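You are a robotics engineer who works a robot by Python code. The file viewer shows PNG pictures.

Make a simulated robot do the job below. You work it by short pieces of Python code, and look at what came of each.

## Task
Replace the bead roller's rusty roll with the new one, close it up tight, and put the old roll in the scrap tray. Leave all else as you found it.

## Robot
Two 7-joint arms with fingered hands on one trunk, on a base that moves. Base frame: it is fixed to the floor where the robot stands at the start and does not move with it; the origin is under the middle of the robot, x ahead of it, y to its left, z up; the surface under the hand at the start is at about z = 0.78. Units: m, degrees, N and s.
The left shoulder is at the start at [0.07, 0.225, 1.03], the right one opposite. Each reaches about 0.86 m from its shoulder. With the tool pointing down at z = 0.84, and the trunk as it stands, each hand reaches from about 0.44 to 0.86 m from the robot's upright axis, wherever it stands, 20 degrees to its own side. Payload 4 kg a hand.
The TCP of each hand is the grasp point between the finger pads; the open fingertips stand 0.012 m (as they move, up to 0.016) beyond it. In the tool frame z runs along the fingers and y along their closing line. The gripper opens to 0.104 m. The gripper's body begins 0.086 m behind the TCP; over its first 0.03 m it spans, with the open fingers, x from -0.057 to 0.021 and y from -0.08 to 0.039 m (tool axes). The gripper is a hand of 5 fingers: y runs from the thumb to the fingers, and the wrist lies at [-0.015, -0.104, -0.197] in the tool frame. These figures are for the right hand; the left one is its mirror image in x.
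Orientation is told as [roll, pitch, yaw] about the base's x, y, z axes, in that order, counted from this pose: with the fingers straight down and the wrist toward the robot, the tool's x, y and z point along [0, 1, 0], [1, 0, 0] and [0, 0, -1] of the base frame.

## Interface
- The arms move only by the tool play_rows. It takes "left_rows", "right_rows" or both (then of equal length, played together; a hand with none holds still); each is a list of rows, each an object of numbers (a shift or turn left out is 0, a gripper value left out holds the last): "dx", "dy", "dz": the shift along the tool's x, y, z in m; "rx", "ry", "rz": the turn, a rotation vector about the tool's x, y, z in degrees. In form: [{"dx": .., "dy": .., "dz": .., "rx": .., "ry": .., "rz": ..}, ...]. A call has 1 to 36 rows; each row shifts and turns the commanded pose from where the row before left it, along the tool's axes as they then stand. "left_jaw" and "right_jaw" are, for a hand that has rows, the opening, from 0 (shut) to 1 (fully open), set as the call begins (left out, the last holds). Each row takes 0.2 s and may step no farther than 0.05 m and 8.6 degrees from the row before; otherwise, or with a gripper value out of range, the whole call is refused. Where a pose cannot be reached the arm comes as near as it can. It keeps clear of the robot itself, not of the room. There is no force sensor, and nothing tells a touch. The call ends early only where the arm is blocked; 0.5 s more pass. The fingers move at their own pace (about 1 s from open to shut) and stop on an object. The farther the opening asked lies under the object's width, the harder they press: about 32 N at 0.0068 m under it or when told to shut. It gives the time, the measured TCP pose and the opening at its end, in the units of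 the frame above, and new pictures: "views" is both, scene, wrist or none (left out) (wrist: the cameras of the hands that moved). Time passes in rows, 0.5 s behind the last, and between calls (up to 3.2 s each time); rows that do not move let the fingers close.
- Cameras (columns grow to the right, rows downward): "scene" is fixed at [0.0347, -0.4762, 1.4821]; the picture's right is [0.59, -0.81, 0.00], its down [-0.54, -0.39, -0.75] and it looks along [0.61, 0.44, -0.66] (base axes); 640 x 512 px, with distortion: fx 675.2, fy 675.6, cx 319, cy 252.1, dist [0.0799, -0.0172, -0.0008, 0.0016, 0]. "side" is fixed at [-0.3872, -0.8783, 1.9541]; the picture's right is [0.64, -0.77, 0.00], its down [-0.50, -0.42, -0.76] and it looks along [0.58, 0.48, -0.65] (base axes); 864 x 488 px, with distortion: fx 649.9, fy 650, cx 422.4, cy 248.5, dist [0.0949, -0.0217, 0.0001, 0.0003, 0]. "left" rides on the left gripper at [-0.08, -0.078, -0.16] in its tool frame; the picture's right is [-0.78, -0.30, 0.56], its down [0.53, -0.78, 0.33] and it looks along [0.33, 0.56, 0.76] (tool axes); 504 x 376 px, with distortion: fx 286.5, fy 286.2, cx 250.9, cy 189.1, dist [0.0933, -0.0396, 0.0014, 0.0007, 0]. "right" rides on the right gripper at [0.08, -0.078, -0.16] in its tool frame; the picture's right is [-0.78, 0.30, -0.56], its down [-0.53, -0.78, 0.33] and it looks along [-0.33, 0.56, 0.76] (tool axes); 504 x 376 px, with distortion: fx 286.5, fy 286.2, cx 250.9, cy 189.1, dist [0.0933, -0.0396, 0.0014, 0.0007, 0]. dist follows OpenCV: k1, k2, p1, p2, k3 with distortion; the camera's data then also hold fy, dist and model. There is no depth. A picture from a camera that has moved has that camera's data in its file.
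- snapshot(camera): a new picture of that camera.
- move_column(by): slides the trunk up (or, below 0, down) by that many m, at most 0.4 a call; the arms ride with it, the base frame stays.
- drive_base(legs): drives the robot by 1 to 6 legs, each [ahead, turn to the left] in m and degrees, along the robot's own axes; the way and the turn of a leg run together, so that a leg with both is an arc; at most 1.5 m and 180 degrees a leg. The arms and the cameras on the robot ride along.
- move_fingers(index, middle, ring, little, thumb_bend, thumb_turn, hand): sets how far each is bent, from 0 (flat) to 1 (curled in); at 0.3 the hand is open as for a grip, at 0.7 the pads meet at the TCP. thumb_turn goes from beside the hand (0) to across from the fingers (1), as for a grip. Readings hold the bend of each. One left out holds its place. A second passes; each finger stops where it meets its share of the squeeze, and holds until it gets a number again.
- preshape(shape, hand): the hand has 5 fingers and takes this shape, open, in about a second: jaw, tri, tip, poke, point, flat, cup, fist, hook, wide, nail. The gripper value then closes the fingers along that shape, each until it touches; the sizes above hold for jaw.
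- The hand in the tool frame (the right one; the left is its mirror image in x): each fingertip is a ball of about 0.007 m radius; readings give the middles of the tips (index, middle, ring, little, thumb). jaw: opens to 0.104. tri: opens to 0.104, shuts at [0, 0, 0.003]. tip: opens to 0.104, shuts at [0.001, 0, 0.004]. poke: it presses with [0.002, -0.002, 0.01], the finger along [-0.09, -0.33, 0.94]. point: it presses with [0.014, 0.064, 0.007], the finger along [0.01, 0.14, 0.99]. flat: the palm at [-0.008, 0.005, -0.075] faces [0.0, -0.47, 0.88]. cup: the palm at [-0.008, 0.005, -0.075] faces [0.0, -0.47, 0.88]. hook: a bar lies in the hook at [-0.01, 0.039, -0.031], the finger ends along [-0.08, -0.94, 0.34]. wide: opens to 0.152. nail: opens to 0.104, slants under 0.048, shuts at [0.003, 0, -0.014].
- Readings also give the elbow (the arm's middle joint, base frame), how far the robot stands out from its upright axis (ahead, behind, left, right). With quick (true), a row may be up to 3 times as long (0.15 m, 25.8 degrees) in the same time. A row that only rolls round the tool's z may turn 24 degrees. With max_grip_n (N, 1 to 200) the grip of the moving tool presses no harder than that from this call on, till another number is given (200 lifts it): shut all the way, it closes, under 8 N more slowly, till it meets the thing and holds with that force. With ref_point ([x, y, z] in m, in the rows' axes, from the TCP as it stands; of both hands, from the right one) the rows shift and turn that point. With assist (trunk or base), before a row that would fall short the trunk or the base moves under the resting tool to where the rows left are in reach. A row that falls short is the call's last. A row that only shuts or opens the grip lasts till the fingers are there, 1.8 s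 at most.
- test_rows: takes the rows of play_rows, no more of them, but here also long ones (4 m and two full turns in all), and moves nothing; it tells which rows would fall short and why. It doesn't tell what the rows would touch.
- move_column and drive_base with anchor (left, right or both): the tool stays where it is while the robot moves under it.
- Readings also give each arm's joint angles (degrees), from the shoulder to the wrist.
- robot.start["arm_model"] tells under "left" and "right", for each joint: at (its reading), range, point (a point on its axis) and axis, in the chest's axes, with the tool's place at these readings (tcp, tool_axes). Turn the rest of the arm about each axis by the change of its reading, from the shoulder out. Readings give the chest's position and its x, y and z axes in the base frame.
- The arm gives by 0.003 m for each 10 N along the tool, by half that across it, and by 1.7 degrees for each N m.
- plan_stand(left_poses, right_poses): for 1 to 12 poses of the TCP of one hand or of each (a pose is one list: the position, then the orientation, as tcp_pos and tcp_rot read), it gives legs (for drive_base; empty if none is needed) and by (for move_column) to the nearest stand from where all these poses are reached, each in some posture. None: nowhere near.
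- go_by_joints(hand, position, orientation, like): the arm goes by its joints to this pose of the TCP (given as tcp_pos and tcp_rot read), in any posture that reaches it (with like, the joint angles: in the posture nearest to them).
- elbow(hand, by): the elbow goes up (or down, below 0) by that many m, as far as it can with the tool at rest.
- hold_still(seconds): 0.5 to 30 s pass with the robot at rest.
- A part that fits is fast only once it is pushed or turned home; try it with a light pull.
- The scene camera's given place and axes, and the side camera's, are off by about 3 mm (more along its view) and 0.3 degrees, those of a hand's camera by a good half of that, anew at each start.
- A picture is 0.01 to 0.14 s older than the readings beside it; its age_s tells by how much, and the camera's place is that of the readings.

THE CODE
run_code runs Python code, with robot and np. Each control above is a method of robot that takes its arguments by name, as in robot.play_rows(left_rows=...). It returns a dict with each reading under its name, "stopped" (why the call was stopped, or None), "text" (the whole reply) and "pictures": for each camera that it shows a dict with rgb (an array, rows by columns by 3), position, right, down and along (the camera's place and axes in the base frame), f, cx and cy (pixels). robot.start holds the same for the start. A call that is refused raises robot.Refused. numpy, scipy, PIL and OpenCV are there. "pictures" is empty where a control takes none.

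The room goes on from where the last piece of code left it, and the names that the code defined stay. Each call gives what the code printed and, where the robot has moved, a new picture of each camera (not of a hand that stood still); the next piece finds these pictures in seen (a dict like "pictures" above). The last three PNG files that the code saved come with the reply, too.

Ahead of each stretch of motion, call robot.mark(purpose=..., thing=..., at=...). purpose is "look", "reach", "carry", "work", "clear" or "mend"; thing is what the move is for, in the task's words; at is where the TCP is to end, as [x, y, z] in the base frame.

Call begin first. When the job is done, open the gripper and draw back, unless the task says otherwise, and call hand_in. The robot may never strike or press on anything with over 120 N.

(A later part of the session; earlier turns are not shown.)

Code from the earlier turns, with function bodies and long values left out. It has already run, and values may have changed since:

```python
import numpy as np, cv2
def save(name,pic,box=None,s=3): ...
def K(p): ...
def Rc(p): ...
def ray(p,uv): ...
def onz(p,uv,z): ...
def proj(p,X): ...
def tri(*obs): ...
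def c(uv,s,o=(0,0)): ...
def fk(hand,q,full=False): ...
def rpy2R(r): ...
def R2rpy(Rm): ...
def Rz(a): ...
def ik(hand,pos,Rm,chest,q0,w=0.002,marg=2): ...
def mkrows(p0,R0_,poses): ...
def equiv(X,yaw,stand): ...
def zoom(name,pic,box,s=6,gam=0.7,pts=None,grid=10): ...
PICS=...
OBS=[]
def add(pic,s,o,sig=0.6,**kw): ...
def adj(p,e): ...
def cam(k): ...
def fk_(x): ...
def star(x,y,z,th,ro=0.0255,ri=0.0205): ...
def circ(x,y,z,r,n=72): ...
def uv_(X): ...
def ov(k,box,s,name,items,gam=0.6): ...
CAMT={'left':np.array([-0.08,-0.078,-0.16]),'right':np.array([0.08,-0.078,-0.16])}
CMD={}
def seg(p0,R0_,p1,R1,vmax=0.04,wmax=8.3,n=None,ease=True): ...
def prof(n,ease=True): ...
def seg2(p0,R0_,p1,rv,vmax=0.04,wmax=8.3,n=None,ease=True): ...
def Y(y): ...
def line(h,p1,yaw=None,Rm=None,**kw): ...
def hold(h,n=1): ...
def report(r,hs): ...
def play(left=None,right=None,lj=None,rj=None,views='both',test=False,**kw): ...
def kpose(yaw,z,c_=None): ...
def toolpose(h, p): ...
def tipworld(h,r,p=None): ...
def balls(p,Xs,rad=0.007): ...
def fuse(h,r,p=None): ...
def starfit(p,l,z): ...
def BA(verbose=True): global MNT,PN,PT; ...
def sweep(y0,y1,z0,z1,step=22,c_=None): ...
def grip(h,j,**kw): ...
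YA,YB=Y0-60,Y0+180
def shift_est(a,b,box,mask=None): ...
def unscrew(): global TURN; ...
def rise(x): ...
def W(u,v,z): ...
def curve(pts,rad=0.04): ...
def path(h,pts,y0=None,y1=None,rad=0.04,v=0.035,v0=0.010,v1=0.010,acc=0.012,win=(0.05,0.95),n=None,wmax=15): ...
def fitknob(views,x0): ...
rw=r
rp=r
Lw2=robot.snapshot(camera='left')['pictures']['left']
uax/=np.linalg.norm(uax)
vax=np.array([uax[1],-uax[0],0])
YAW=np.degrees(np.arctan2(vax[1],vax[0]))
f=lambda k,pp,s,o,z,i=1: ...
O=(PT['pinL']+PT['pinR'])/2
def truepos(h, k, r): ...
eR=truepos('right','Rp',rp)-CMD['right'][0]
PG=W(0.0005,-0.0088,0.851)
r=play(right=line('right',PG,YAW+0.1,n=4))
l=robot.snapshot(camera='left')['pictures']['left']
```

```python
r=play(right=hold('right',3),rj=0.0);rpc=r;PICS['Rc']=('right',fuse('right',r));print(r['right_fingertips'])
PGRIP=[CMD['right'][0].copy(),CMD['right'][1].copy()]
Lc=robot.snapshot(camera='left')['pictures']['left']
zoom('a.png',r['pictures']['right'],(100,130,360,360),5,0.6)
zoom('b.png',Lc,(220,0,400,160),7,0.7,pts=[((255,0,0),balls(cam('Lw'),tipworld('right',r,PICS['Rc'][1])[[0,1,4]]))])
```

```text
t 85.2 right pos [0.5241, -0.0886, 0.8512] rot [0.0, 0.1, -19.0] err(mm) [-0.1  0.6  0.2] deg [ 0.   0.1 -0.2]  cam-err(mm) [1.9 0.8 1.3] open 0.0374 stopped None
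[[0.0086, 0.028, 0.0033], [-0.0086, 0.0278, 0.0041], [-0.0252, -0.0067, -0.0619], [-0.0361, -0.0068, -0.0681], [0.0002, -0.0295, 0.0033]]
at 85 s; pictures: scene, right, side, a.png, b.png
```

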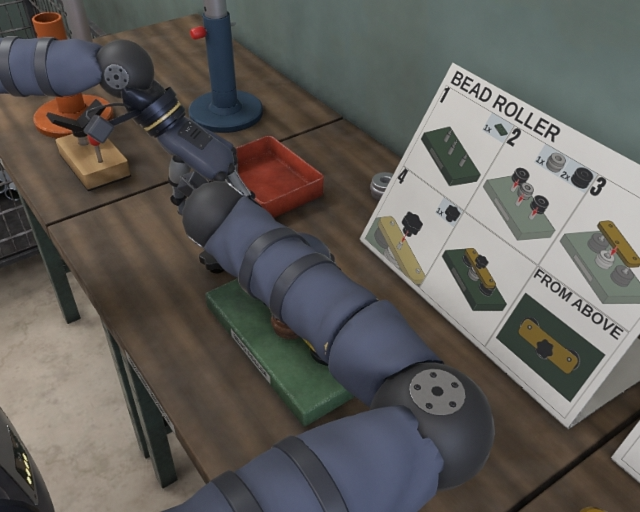

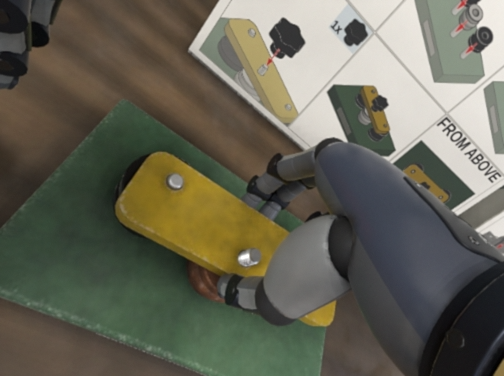

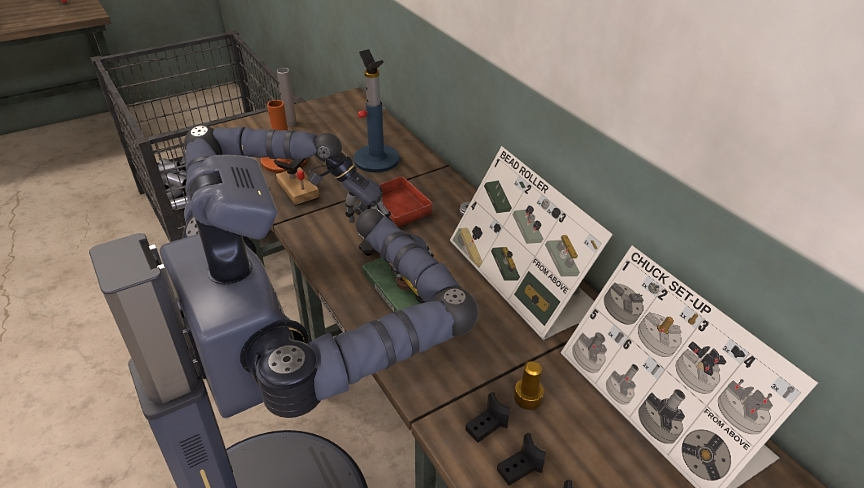

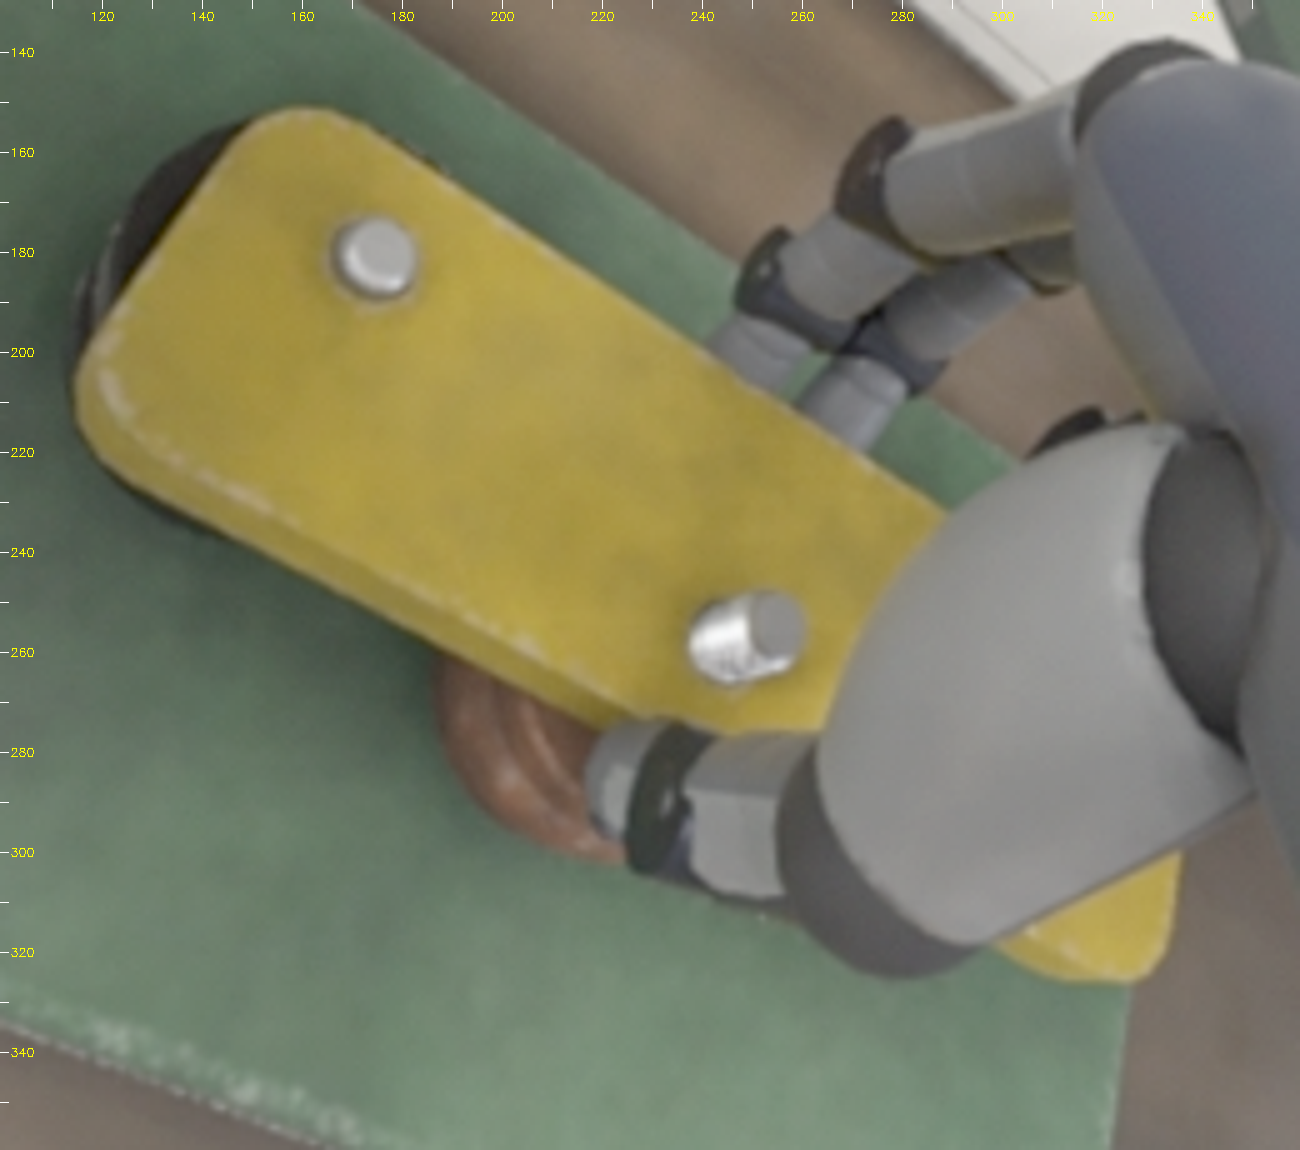

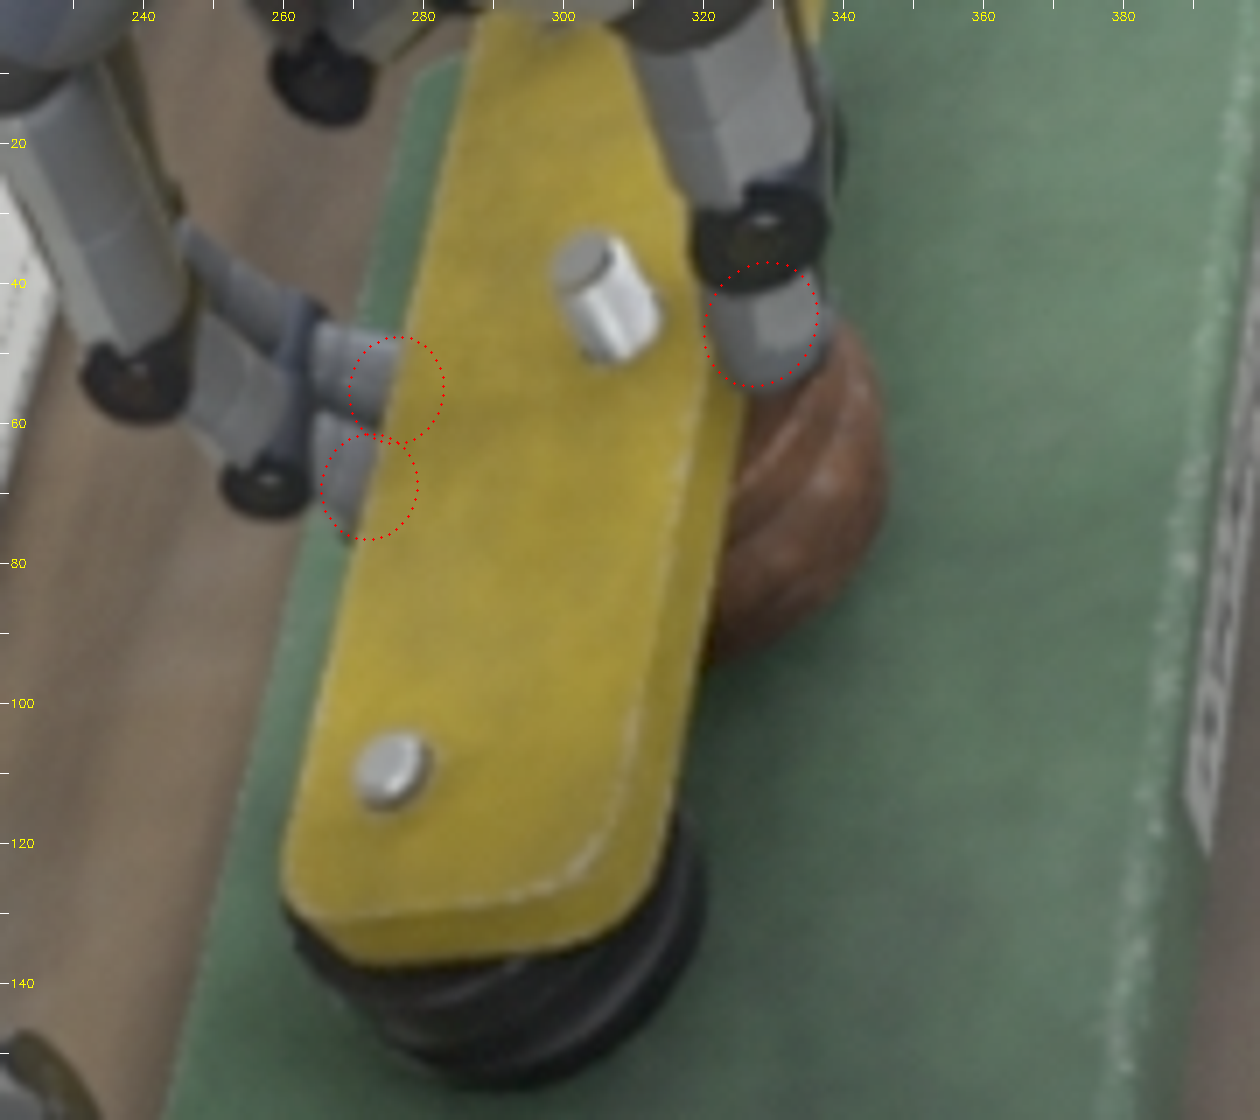

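```python
robot.mark(purpose="carry",thing="bead roller's top plate, off the pins and aside",at=[0.40,-0.37,0.94])
c0=CMD['right'][0].copy()
r=play(right=[(c0+[0,0,d],CMD['right'][1]) for d in (0.003,0.008,0.014,0.021,0.028,0.035,0.040)]);rpl=r;PICS['Rl']=('right',fuse('right',r));print(r['right_fingertips'])
Ll=robot.snapshot(camera='left')['pictures']['left']
zoom('a.png',r['pictures']['right'],(100,130,360,360),5,0.6)
zoom('b.png',Ll,(220,0,400,160),7,0.7)
```

```text
t 87.1 right pos [0.5246, -0.0892, 0.8939] rot [0.0, 0.0, -19.0] err(mm) [ 0.4 -0.   2.9] deg [ 0.   0.  -0.2]  cam-err(mm) [1.4 0.6 1.1] open 0.0364 stopped None
[[0.0088, 0.0284, 0.0042], [-0.0086, 0.0278, 0.0041], [-0.0253, -0.0053, -0.066], [-0.0366, -0.0064, -0.0713], [0.0002, -0.0295, 0.0033]]
at 87 s; pictures: scene, right, side, a.png, b.png
```

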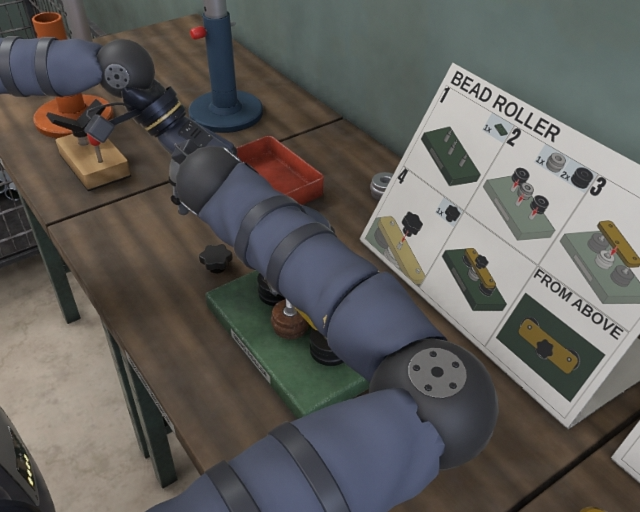

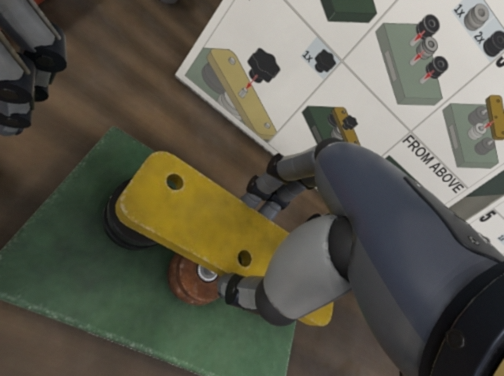

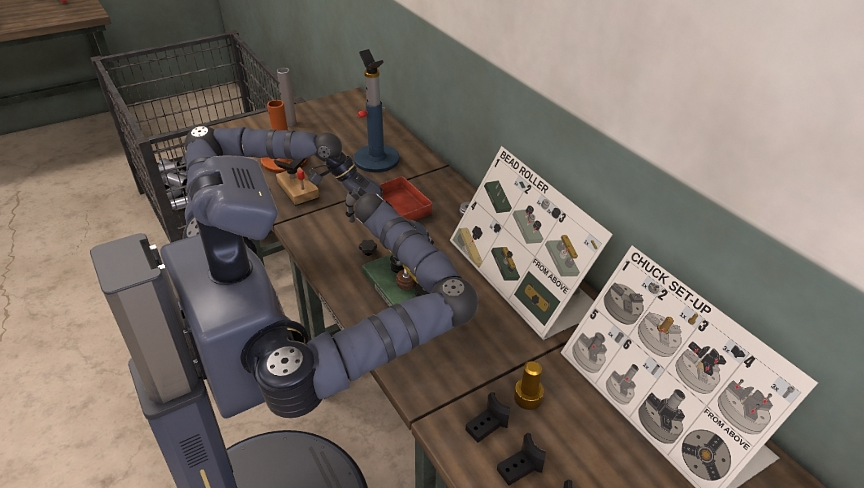

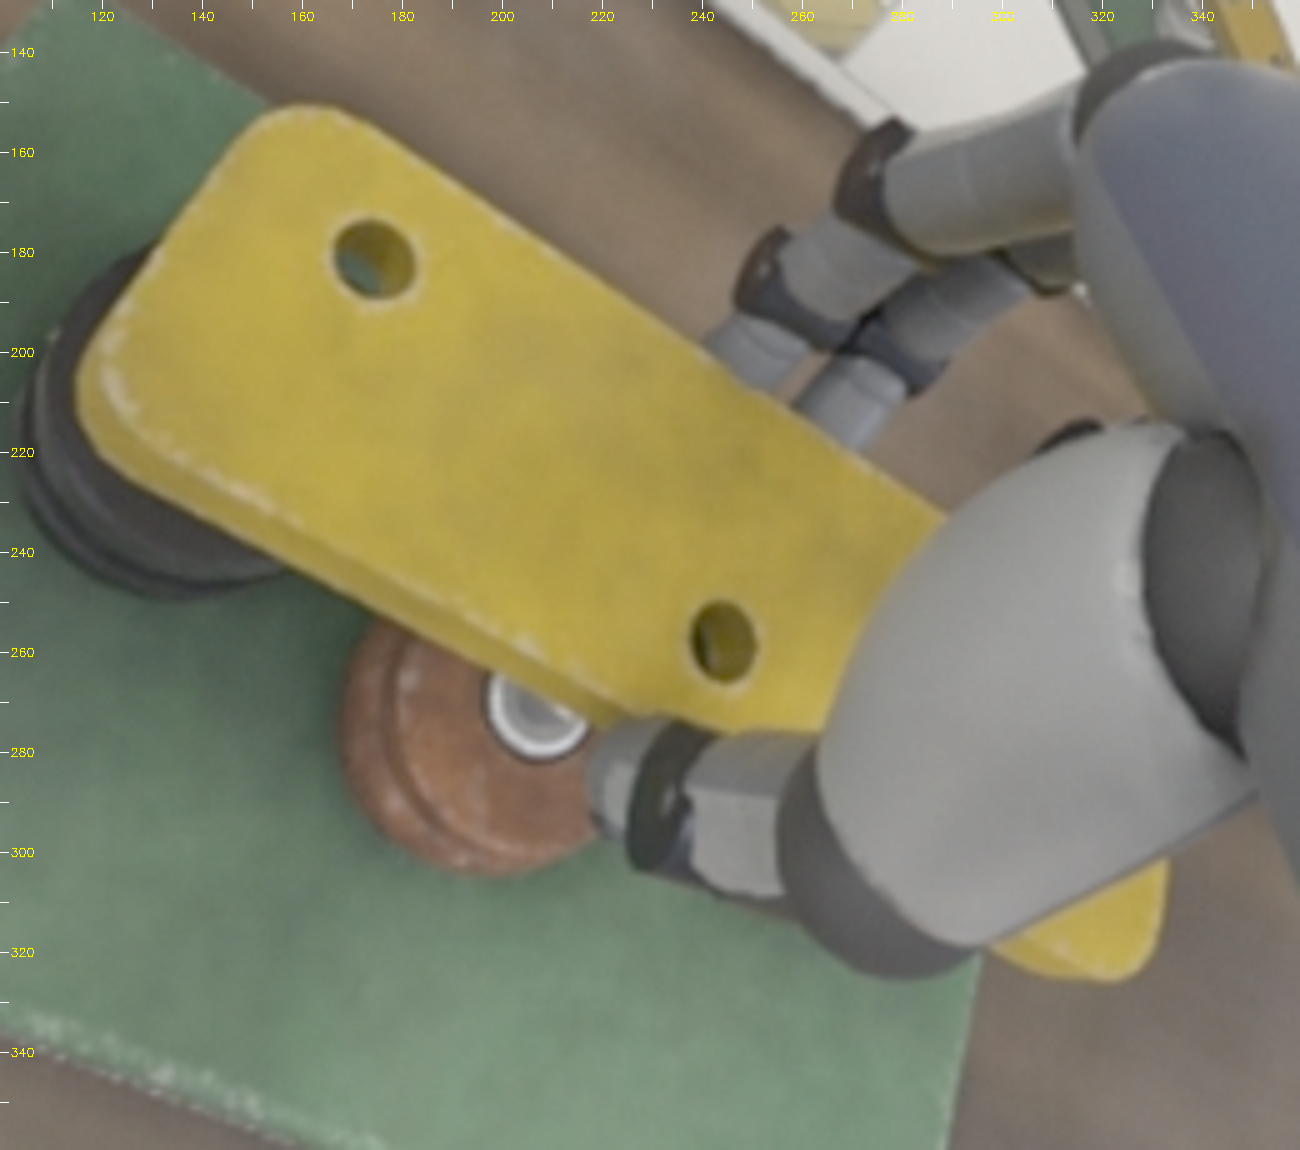

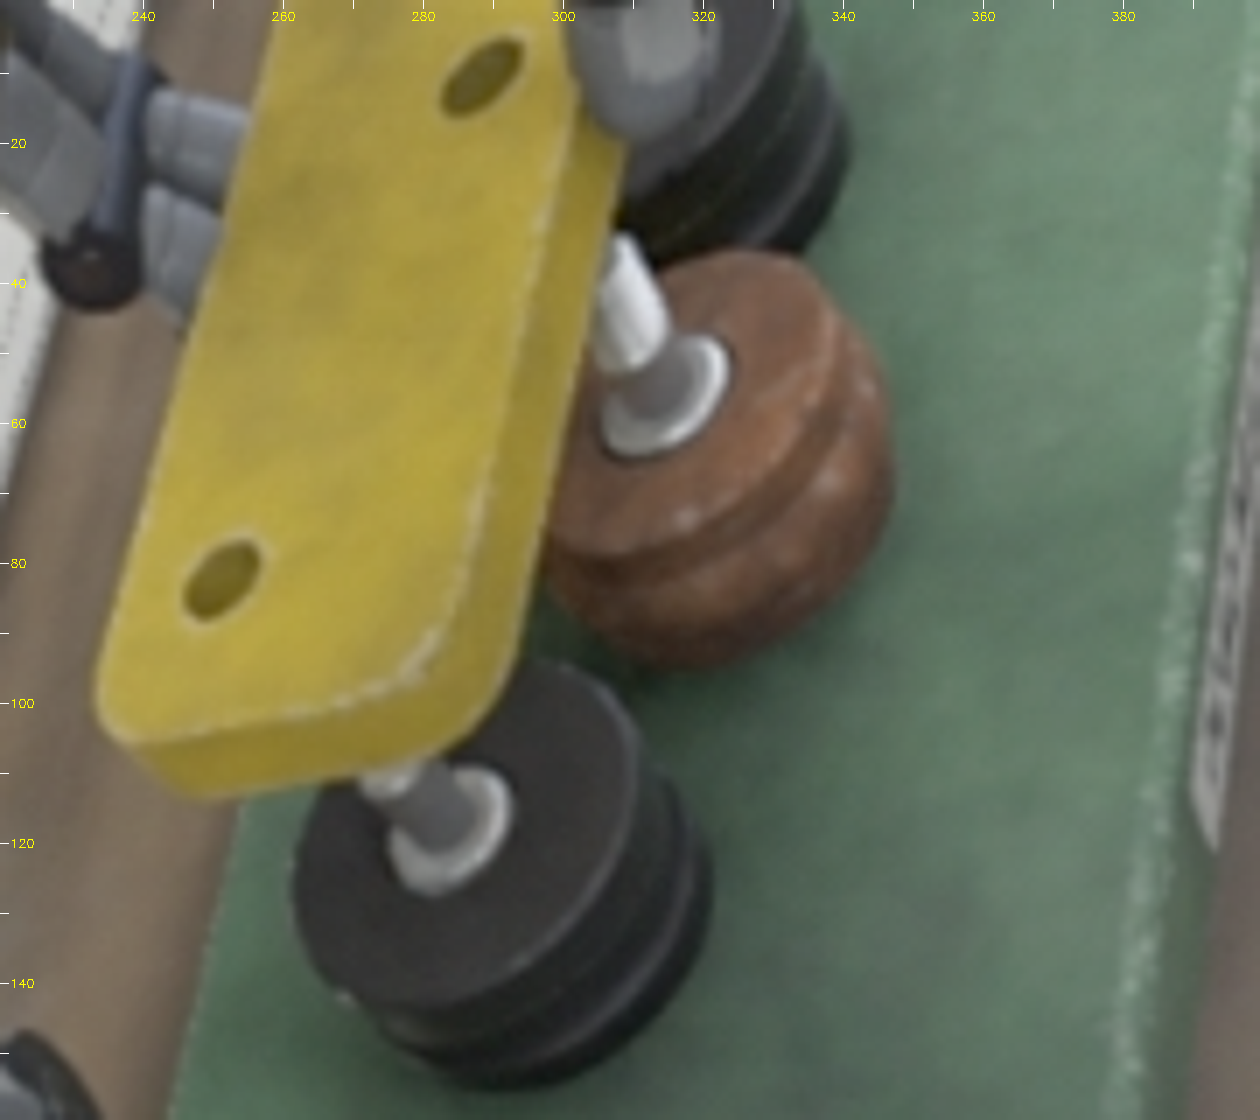

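```python
c0=CMD['right'][0].copy();PARK=np.array([0.372,-0.388,0.95])
pr=path('right',[c0+[0,0,0.025]-0.02*uax,PARK],v=0.035,rad=0.02)
r=play(right=pr,views='both');rpk=r;Sfree=r['pictures']['scene']
Lf=robot.snapshot(camera='left')['pictures']['left']
eL=truepos('left','Lw',rw)-CMD['left'][0];print('eL',eL)
CMD['left'][0]=CMD['left'][0]+eL*0.7
RC=np.array([PT['stud'][0],PT['stud'][1],0])
robot.mark(purpose="reach",thing="rusty roll",at=[0.514,-0.086,0.83])
pl=path('left',[RC+[0,0,0.905]+0.03*uax,RC+[0,0,0.885]],YB-120,YAW,v=0.035,rad=0.02,wmax=8.5,win=(0,0.95))
r=play(left=pl,lj=0.72);rr0=r;PICS['Lr']=('left',fuse('left',r))
zoom('a.png',r['pictures']['left'],(200,120,440,360),5,0.6,pts=[((255,0,255),proj(cam('Lr'),[PT['pinL'],PT['pinR'],PT['stud']]))])
zoom('b.png',Sfree,(240,250,360,370),10,0.6)
zoom('c.png',Lf,(250,0,370,170),8,0.6)
```

```text
t 90.6 right pos [0.3722, -0.3872, 0.951] rot [0.1, 0.1, -19.0] err(mm) [0.2 0.8 1. ] deg [ 0.1  0.1 -0.2]  cam-err(mm) [ 0.5  1.1 -1.3] open 0.0363 stopped None
eL [ 0.0006  0.0012 -0.0011]
t 93.0 left pos [0.5154, -0.0883, 0.8848] rot [0.2, 0.2, -19.0] err(mm) [ 1.7 -2.4 -0.2] deg [ 0.3  0.1 -0.1]  cam-err(mm) [ 2.5 -2.7  0. ] open 0.0746 stopped None
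at 93 s; pictures: scene, right, left, side, a.png, b.png, c.png
```

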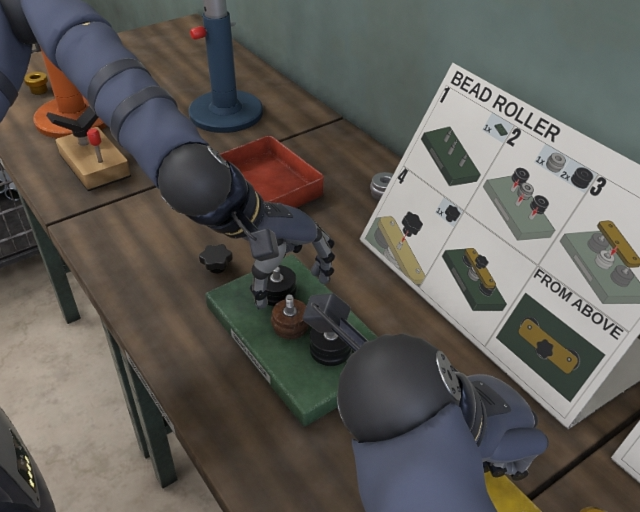

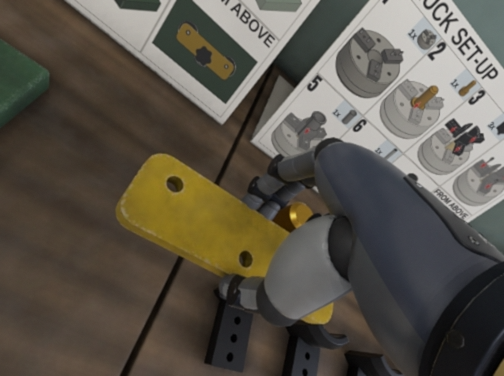

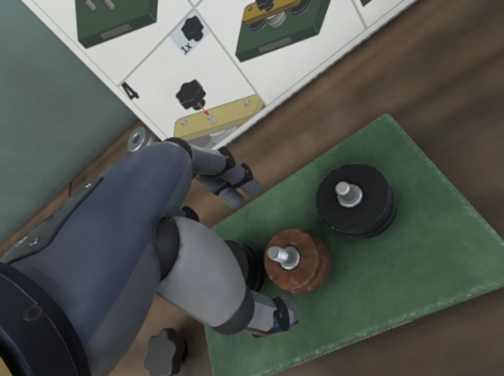

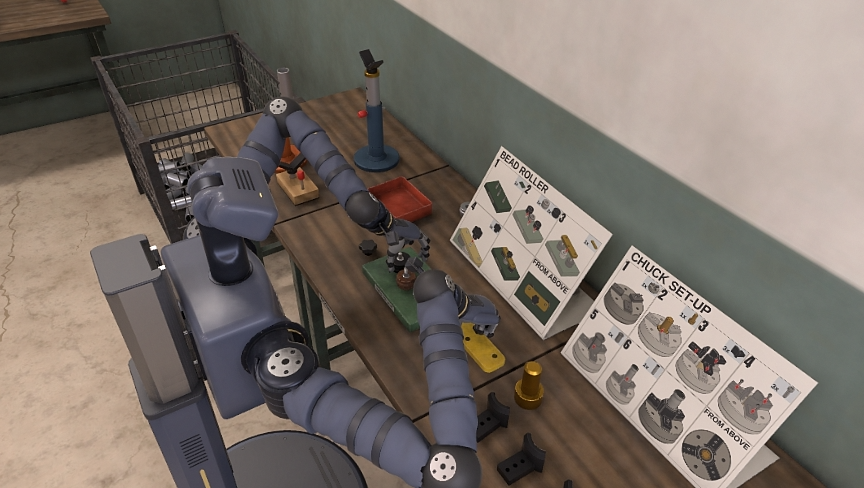

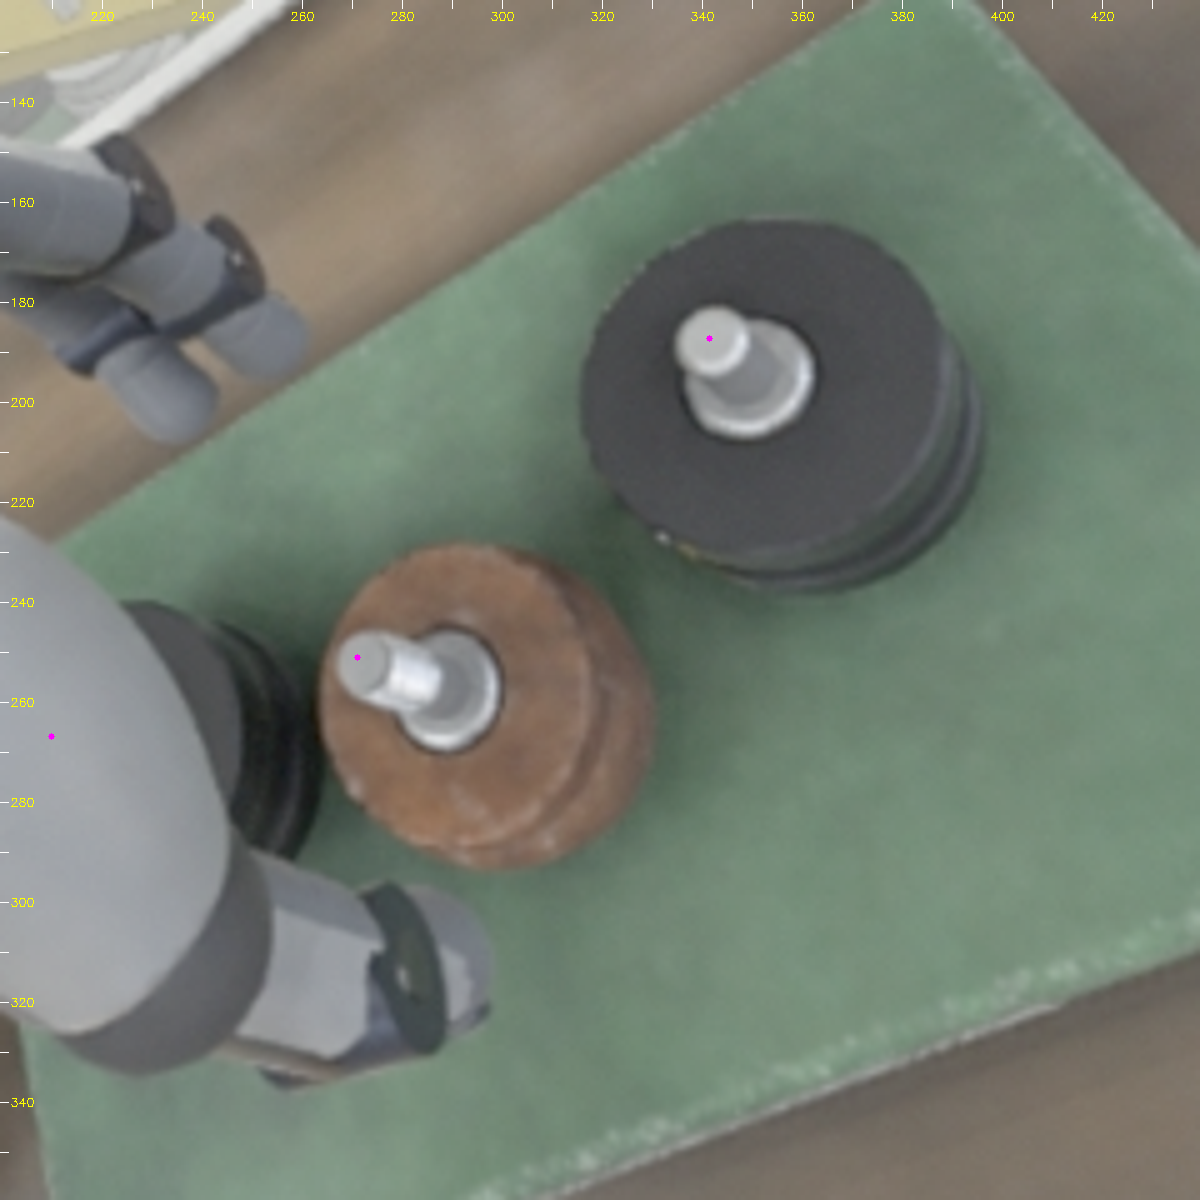

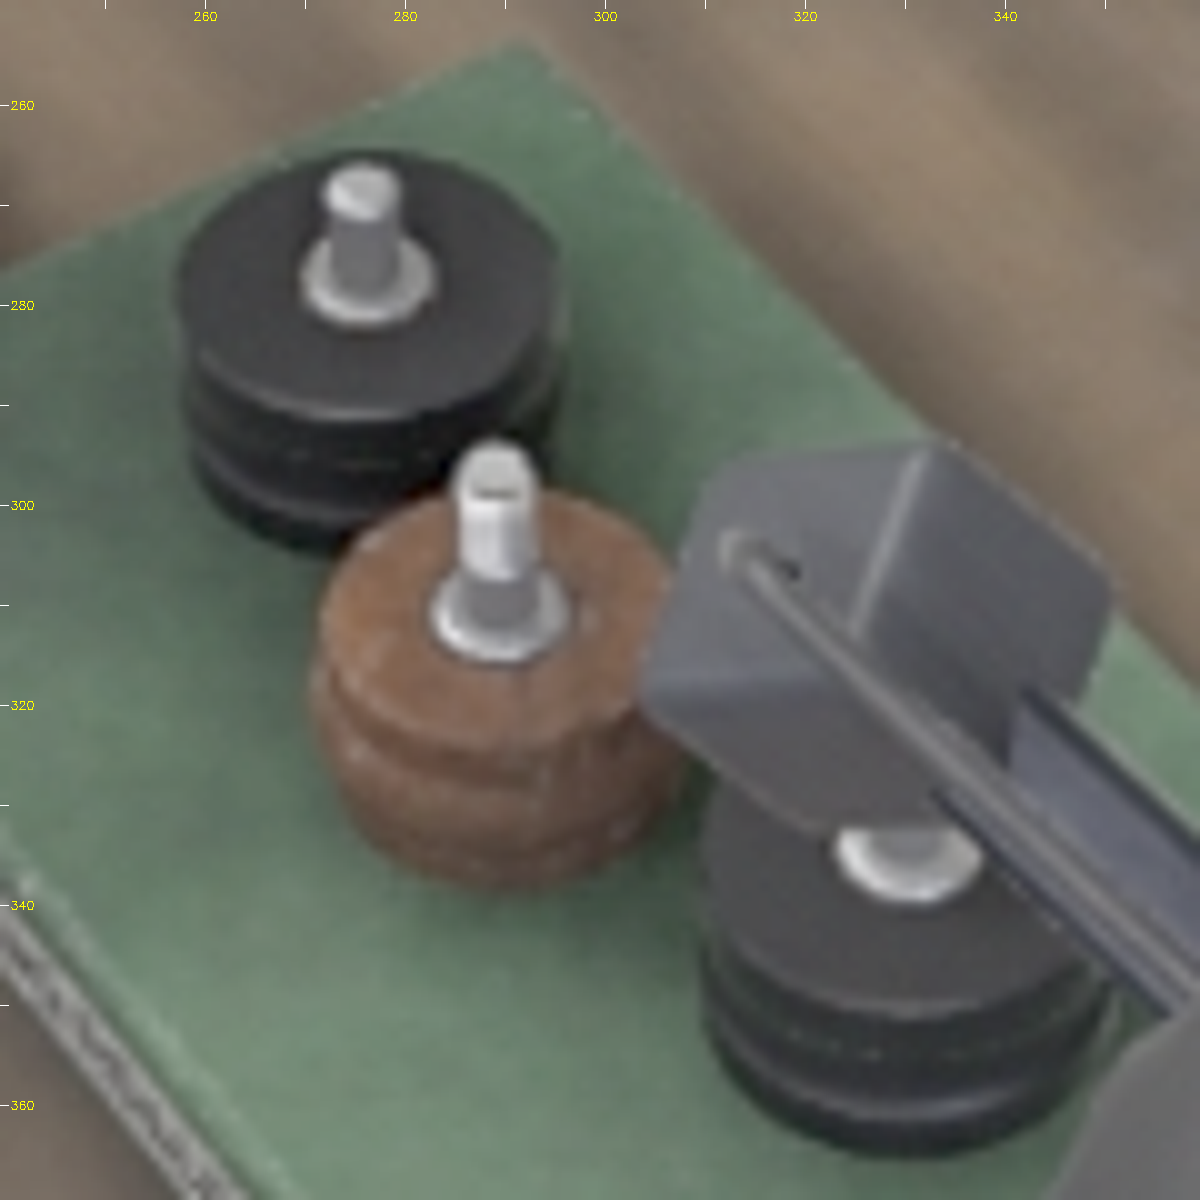

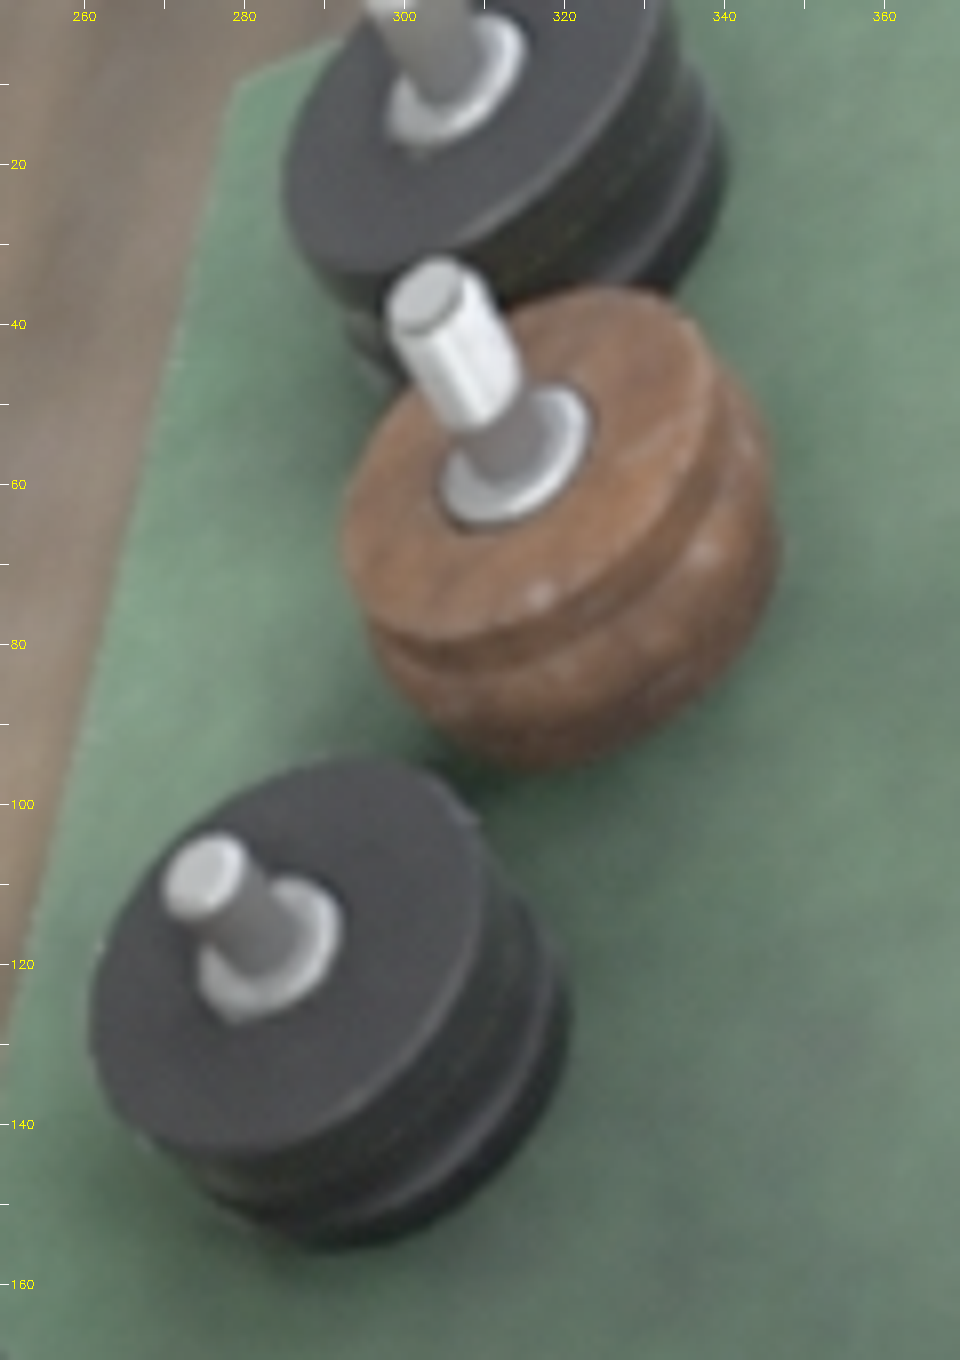

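```python
sn=robot.snapshot(camera='left');print({k:v for k,v in sn.items() if k not in('pictures','text')});print(sn['pictures']['left']['position'],rr0['pictures']['left']['position'])
print(shift_est(rr0['pictures']['left'],sn['pictures']['left'],(262,238,305,275))[:2],shift_est(rr0['pictures']['left'],sn['pictures']['left'],(328,175,368,212))[:2])
print(rr0['left_joint angles'],rr0['left_elbow'],rr0['chest position'])
add('Lr',5,(200,120),0.5,pinR=(712,341),stud=(365,665))
zoom('a.png',PICS['Lr'][1],(100,0,420,180),4,0.8)
def rollpts(x,y,z0,H=0.0315,r0=0.0238,rb=0.027):
    return [((255,0,0),circ(x,y,z0+H,r0,48)),((0,255,255),circ(x,y,z0+H/2,rb,48)),((255,255,0),circ(x,y,z0,r0,48)),((0,255,0),circ(x,y,z0+H,0.0095,24)),((255,0,255),circ(x,y,z0+H-0.008,r0,48))]
it=rollpts(RC[0],RC[1],0.8075)
zoom('b.png',Sfree,(260,285,320,345),16,0.6,[(cc,proj(cam('S'),X)) for cc,X in it])
zoom('c.png',Lf,(285,25,355,105),14,0.6,[(cc,proj(cam('Lw'),X)) for cc,X in it])
```

```text
{'stopped': None, 'taken': ''}
[ 0.4168 -0.1396  1.045 ] [ 0.4168 -0.1396  1.045 ]
[0.0004 0.0011] [ 0.0001 -0.0004]
[123.9, 32.9, -115.8, 125.3, 71.5, -70.4, 97.2] [0.465, 0.2483, 1.1828] [0.0382, -0.0069, 1.0293]
at 93 s; pictures: a.png, b.png, c.png
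```

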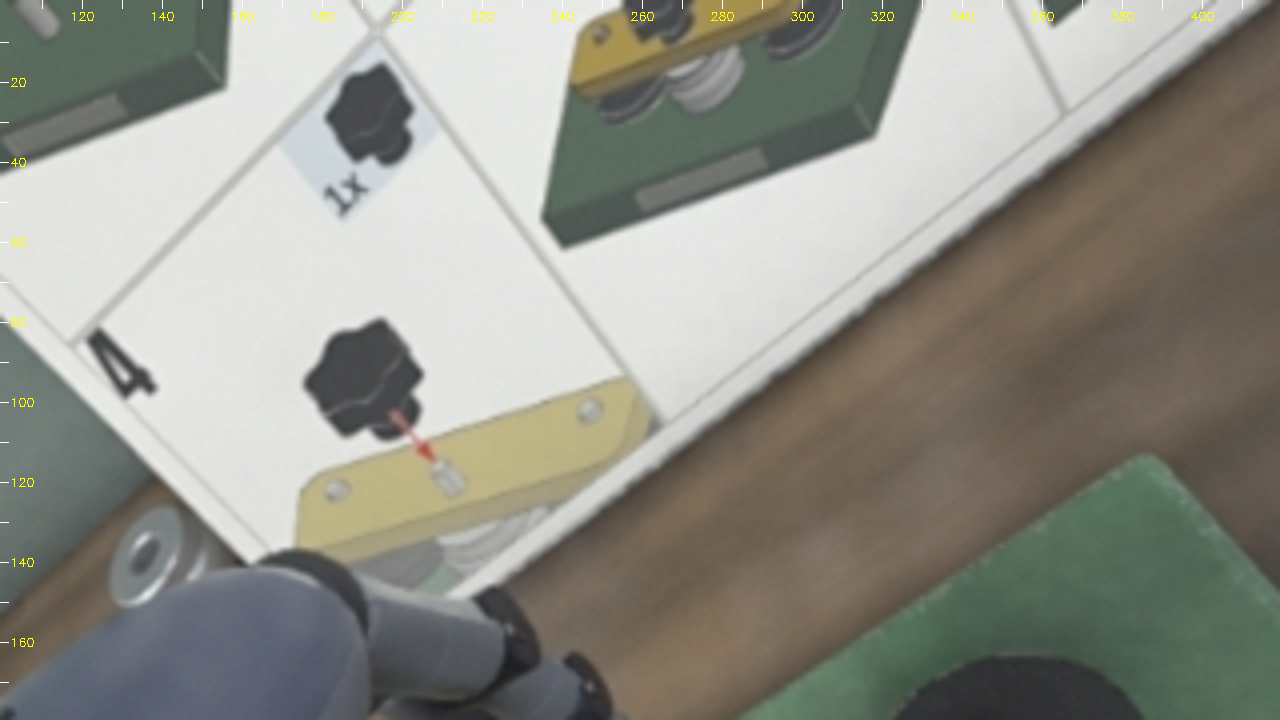

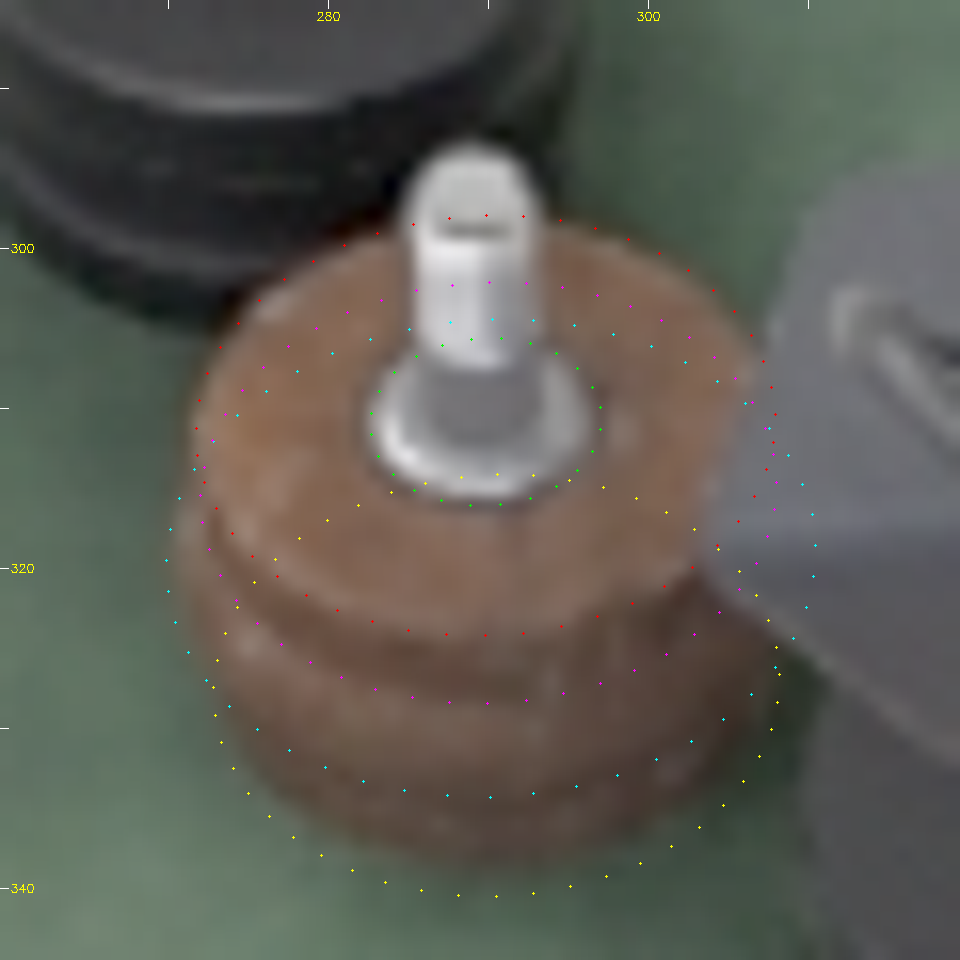

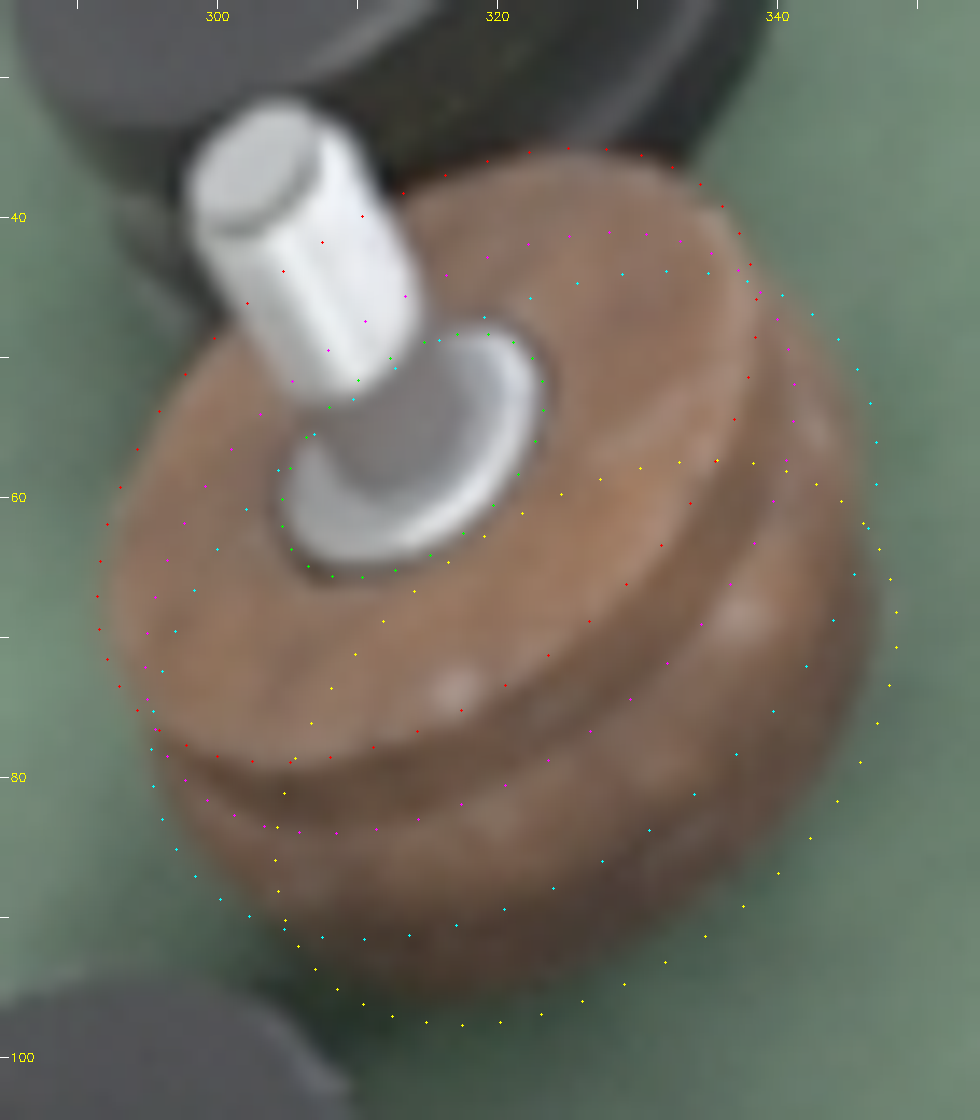

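```python
add('Lr',4,(100,0),g1=(378,34),g5=(72,343),g3=(664,425),g4=(1066,113),fa2=(1053,27),b5a=(563,250),b5b=(876,137),b1b=(226,89),h4a=(337,490),h4b=(589,411));add('Lr',4,(100,0),1.0,FR=(1149,452))
BA();print(PT['stud'],PT['pinR'],PT['pinL'])
tp=truepos('left','Lr',rr0);print(tp,tp-CMD['left'][0])
print('new roll',tri((cam('Lr'),c((146,556),4,(100,0))),(cam('S'),c((178,518),4,(340,50)))))
zoom('a.png',PICS['S'][1],(355,160,405,210),18,0.7)
```

```text
cost 58.63301407220014
scene [ 2.12 -1.89 -1.99  0.24  0.08  0.14]
left [-0.7  -0.83 -3.07 -0.18  0.01 -0.11]
right [-0.58  0.27 -3.63  0.02 -0.12  0.06]
side [ 0. -0. -0.  0. -0.  0.]
L0 [-0.14 -0.15 -0.32  0.01  0.   -0.02]
L1 [ 0.85  0.09  0.7  -0.03  0.02 -0.02]
R0 [-0.03 -0.25 -0.04  0.02 -0.02  0.  ]
R1 [-0.39  0.21 -0.13 -0.01 -0.02 -0.01]
L2 [ 0.57  0.98 -0.32 -0.04  0.   -0.02]
L3 [ 0.28  0.01  0.02 -0.    0.   -0.01]
L5 [-0.23 -0.35  0.25  0.01  0.    0.02]
L6 [0.25 0.02 0.09 0.01 0.03 0.04]
L7 [ 0.33  0.49 -0.2  -0.01  0.01  0.  ]
L9 [-0.    0.1  -0.05 -0.   -0.   -0.  ]
Lk [ 0.09  0.57 -0.39 -0.01  0.01  0.01]
Ls [-0.02 -0.84 -0.33  0.02 -0.    0.  ]
Lw [-0.46  0.07 -0.3   0.   -0.03 -0.  ]
Rp [-0.27  0.97 -0.78 -0.02  0.02  0.01]
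Lr [-0.56 -0.35  0.18 -0.   -0.03 -0.01]
tips left [[-0.3, 0.7], [-1.5, -1.8]]
tips right [[-0.4, 1.0], [1.4, -2.6]]
S rms 0.3 []
L0 rms 0.56 []
L1 rms 0.36 [('FL', array([ 0.3, -1.6]))]
R0 rms 0.34 []
R1 rms 0.2 []
L2 rms 0.63 []
L3 rms 0.34 []
L5 rms 0.25 []
L6 rms 0.38 []
L7 rms 0.13 []
L9 rms 0.22 []
Lk rms 0.9 [('FL', array([ 0.7, -1.6]))]
Ls rms 0.25 []
Lw rms 0.26 []
Rp rms 0.26 []
Lr rms 0.27 []
[ 0.5133 -0.0859  0.8656] [ 0.5116 -0.1531  0.8549] [ 0.5531 -0.0319  0.8556]
[ 0.5164 -0.0884  0.8852] [ 0.0027 -0.0024  0.0002]
new roll (array([ 0.8726, -0.0127,  0.8126]), [array([-0.7,  0.1]), array([0.3, 0.6])])
at 93 s; pictures: a.png
```

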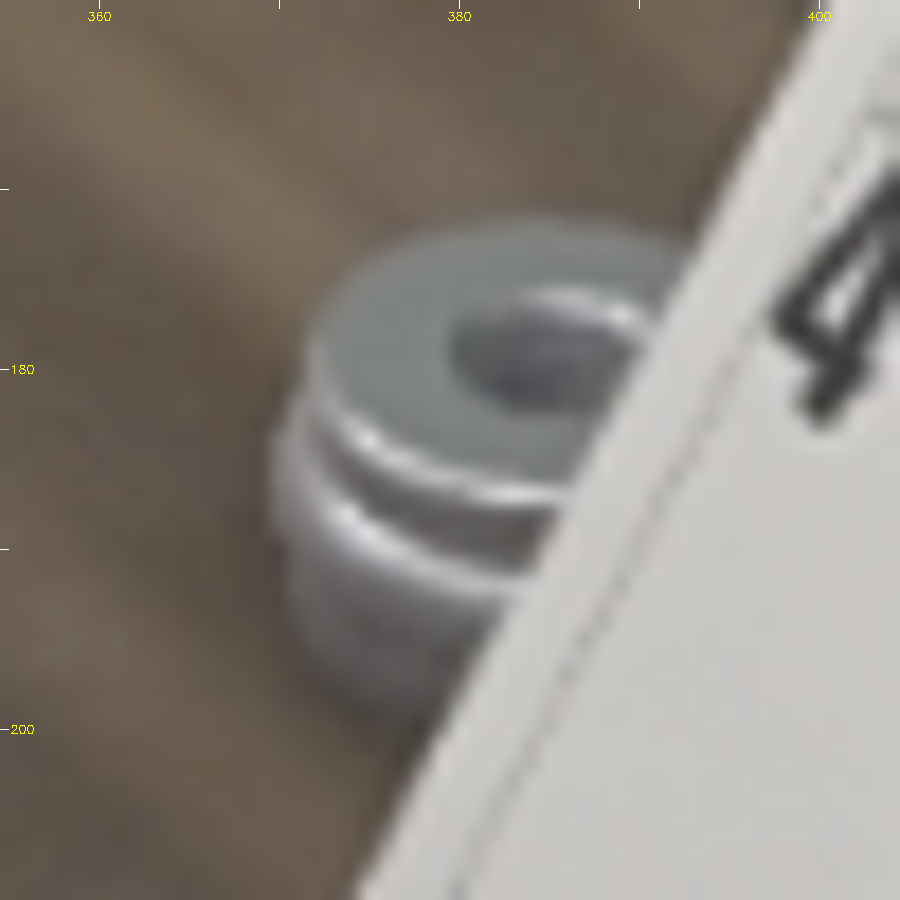

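```python
CMD['left'][0]=CMD['left'][0]+np.array([0.0022,-0.0020,0])
RC=np.array([PT['stud'][0],PT['stud'][1],0])
r=play(left=line('left',RC+[0,0,0.8285]-0.0005*uax,YAW,n=4));rr1=r;PICS['Lr1']=('left',fuse('left',r))
it=rollpts(RC[0],RC[1],0.809,0.030,0.0235,0.0265)[:2]+[((255,0,255),[PT['pinR'],PT['stud']])]
ov('Lr1',(180,120,400,340),6,'a.png',it)
zoom('b.png',r['pictures']['scene'],(240,250,360,370),8,0.6)
```

```text
t 94.4 left pos [0.5104, -0.0861, 0.8265] rot [0.2, 0.2, -19.0] err(mm) [-2.8  0.2 -2. ] deg [ 0.3  0.1 -0.1]  cam-err(mm) [-1.7 -0.2 -0.8] open 0.0746 stopped None
at 94 s; pictures: scene, left, side, a.png, b.png
```

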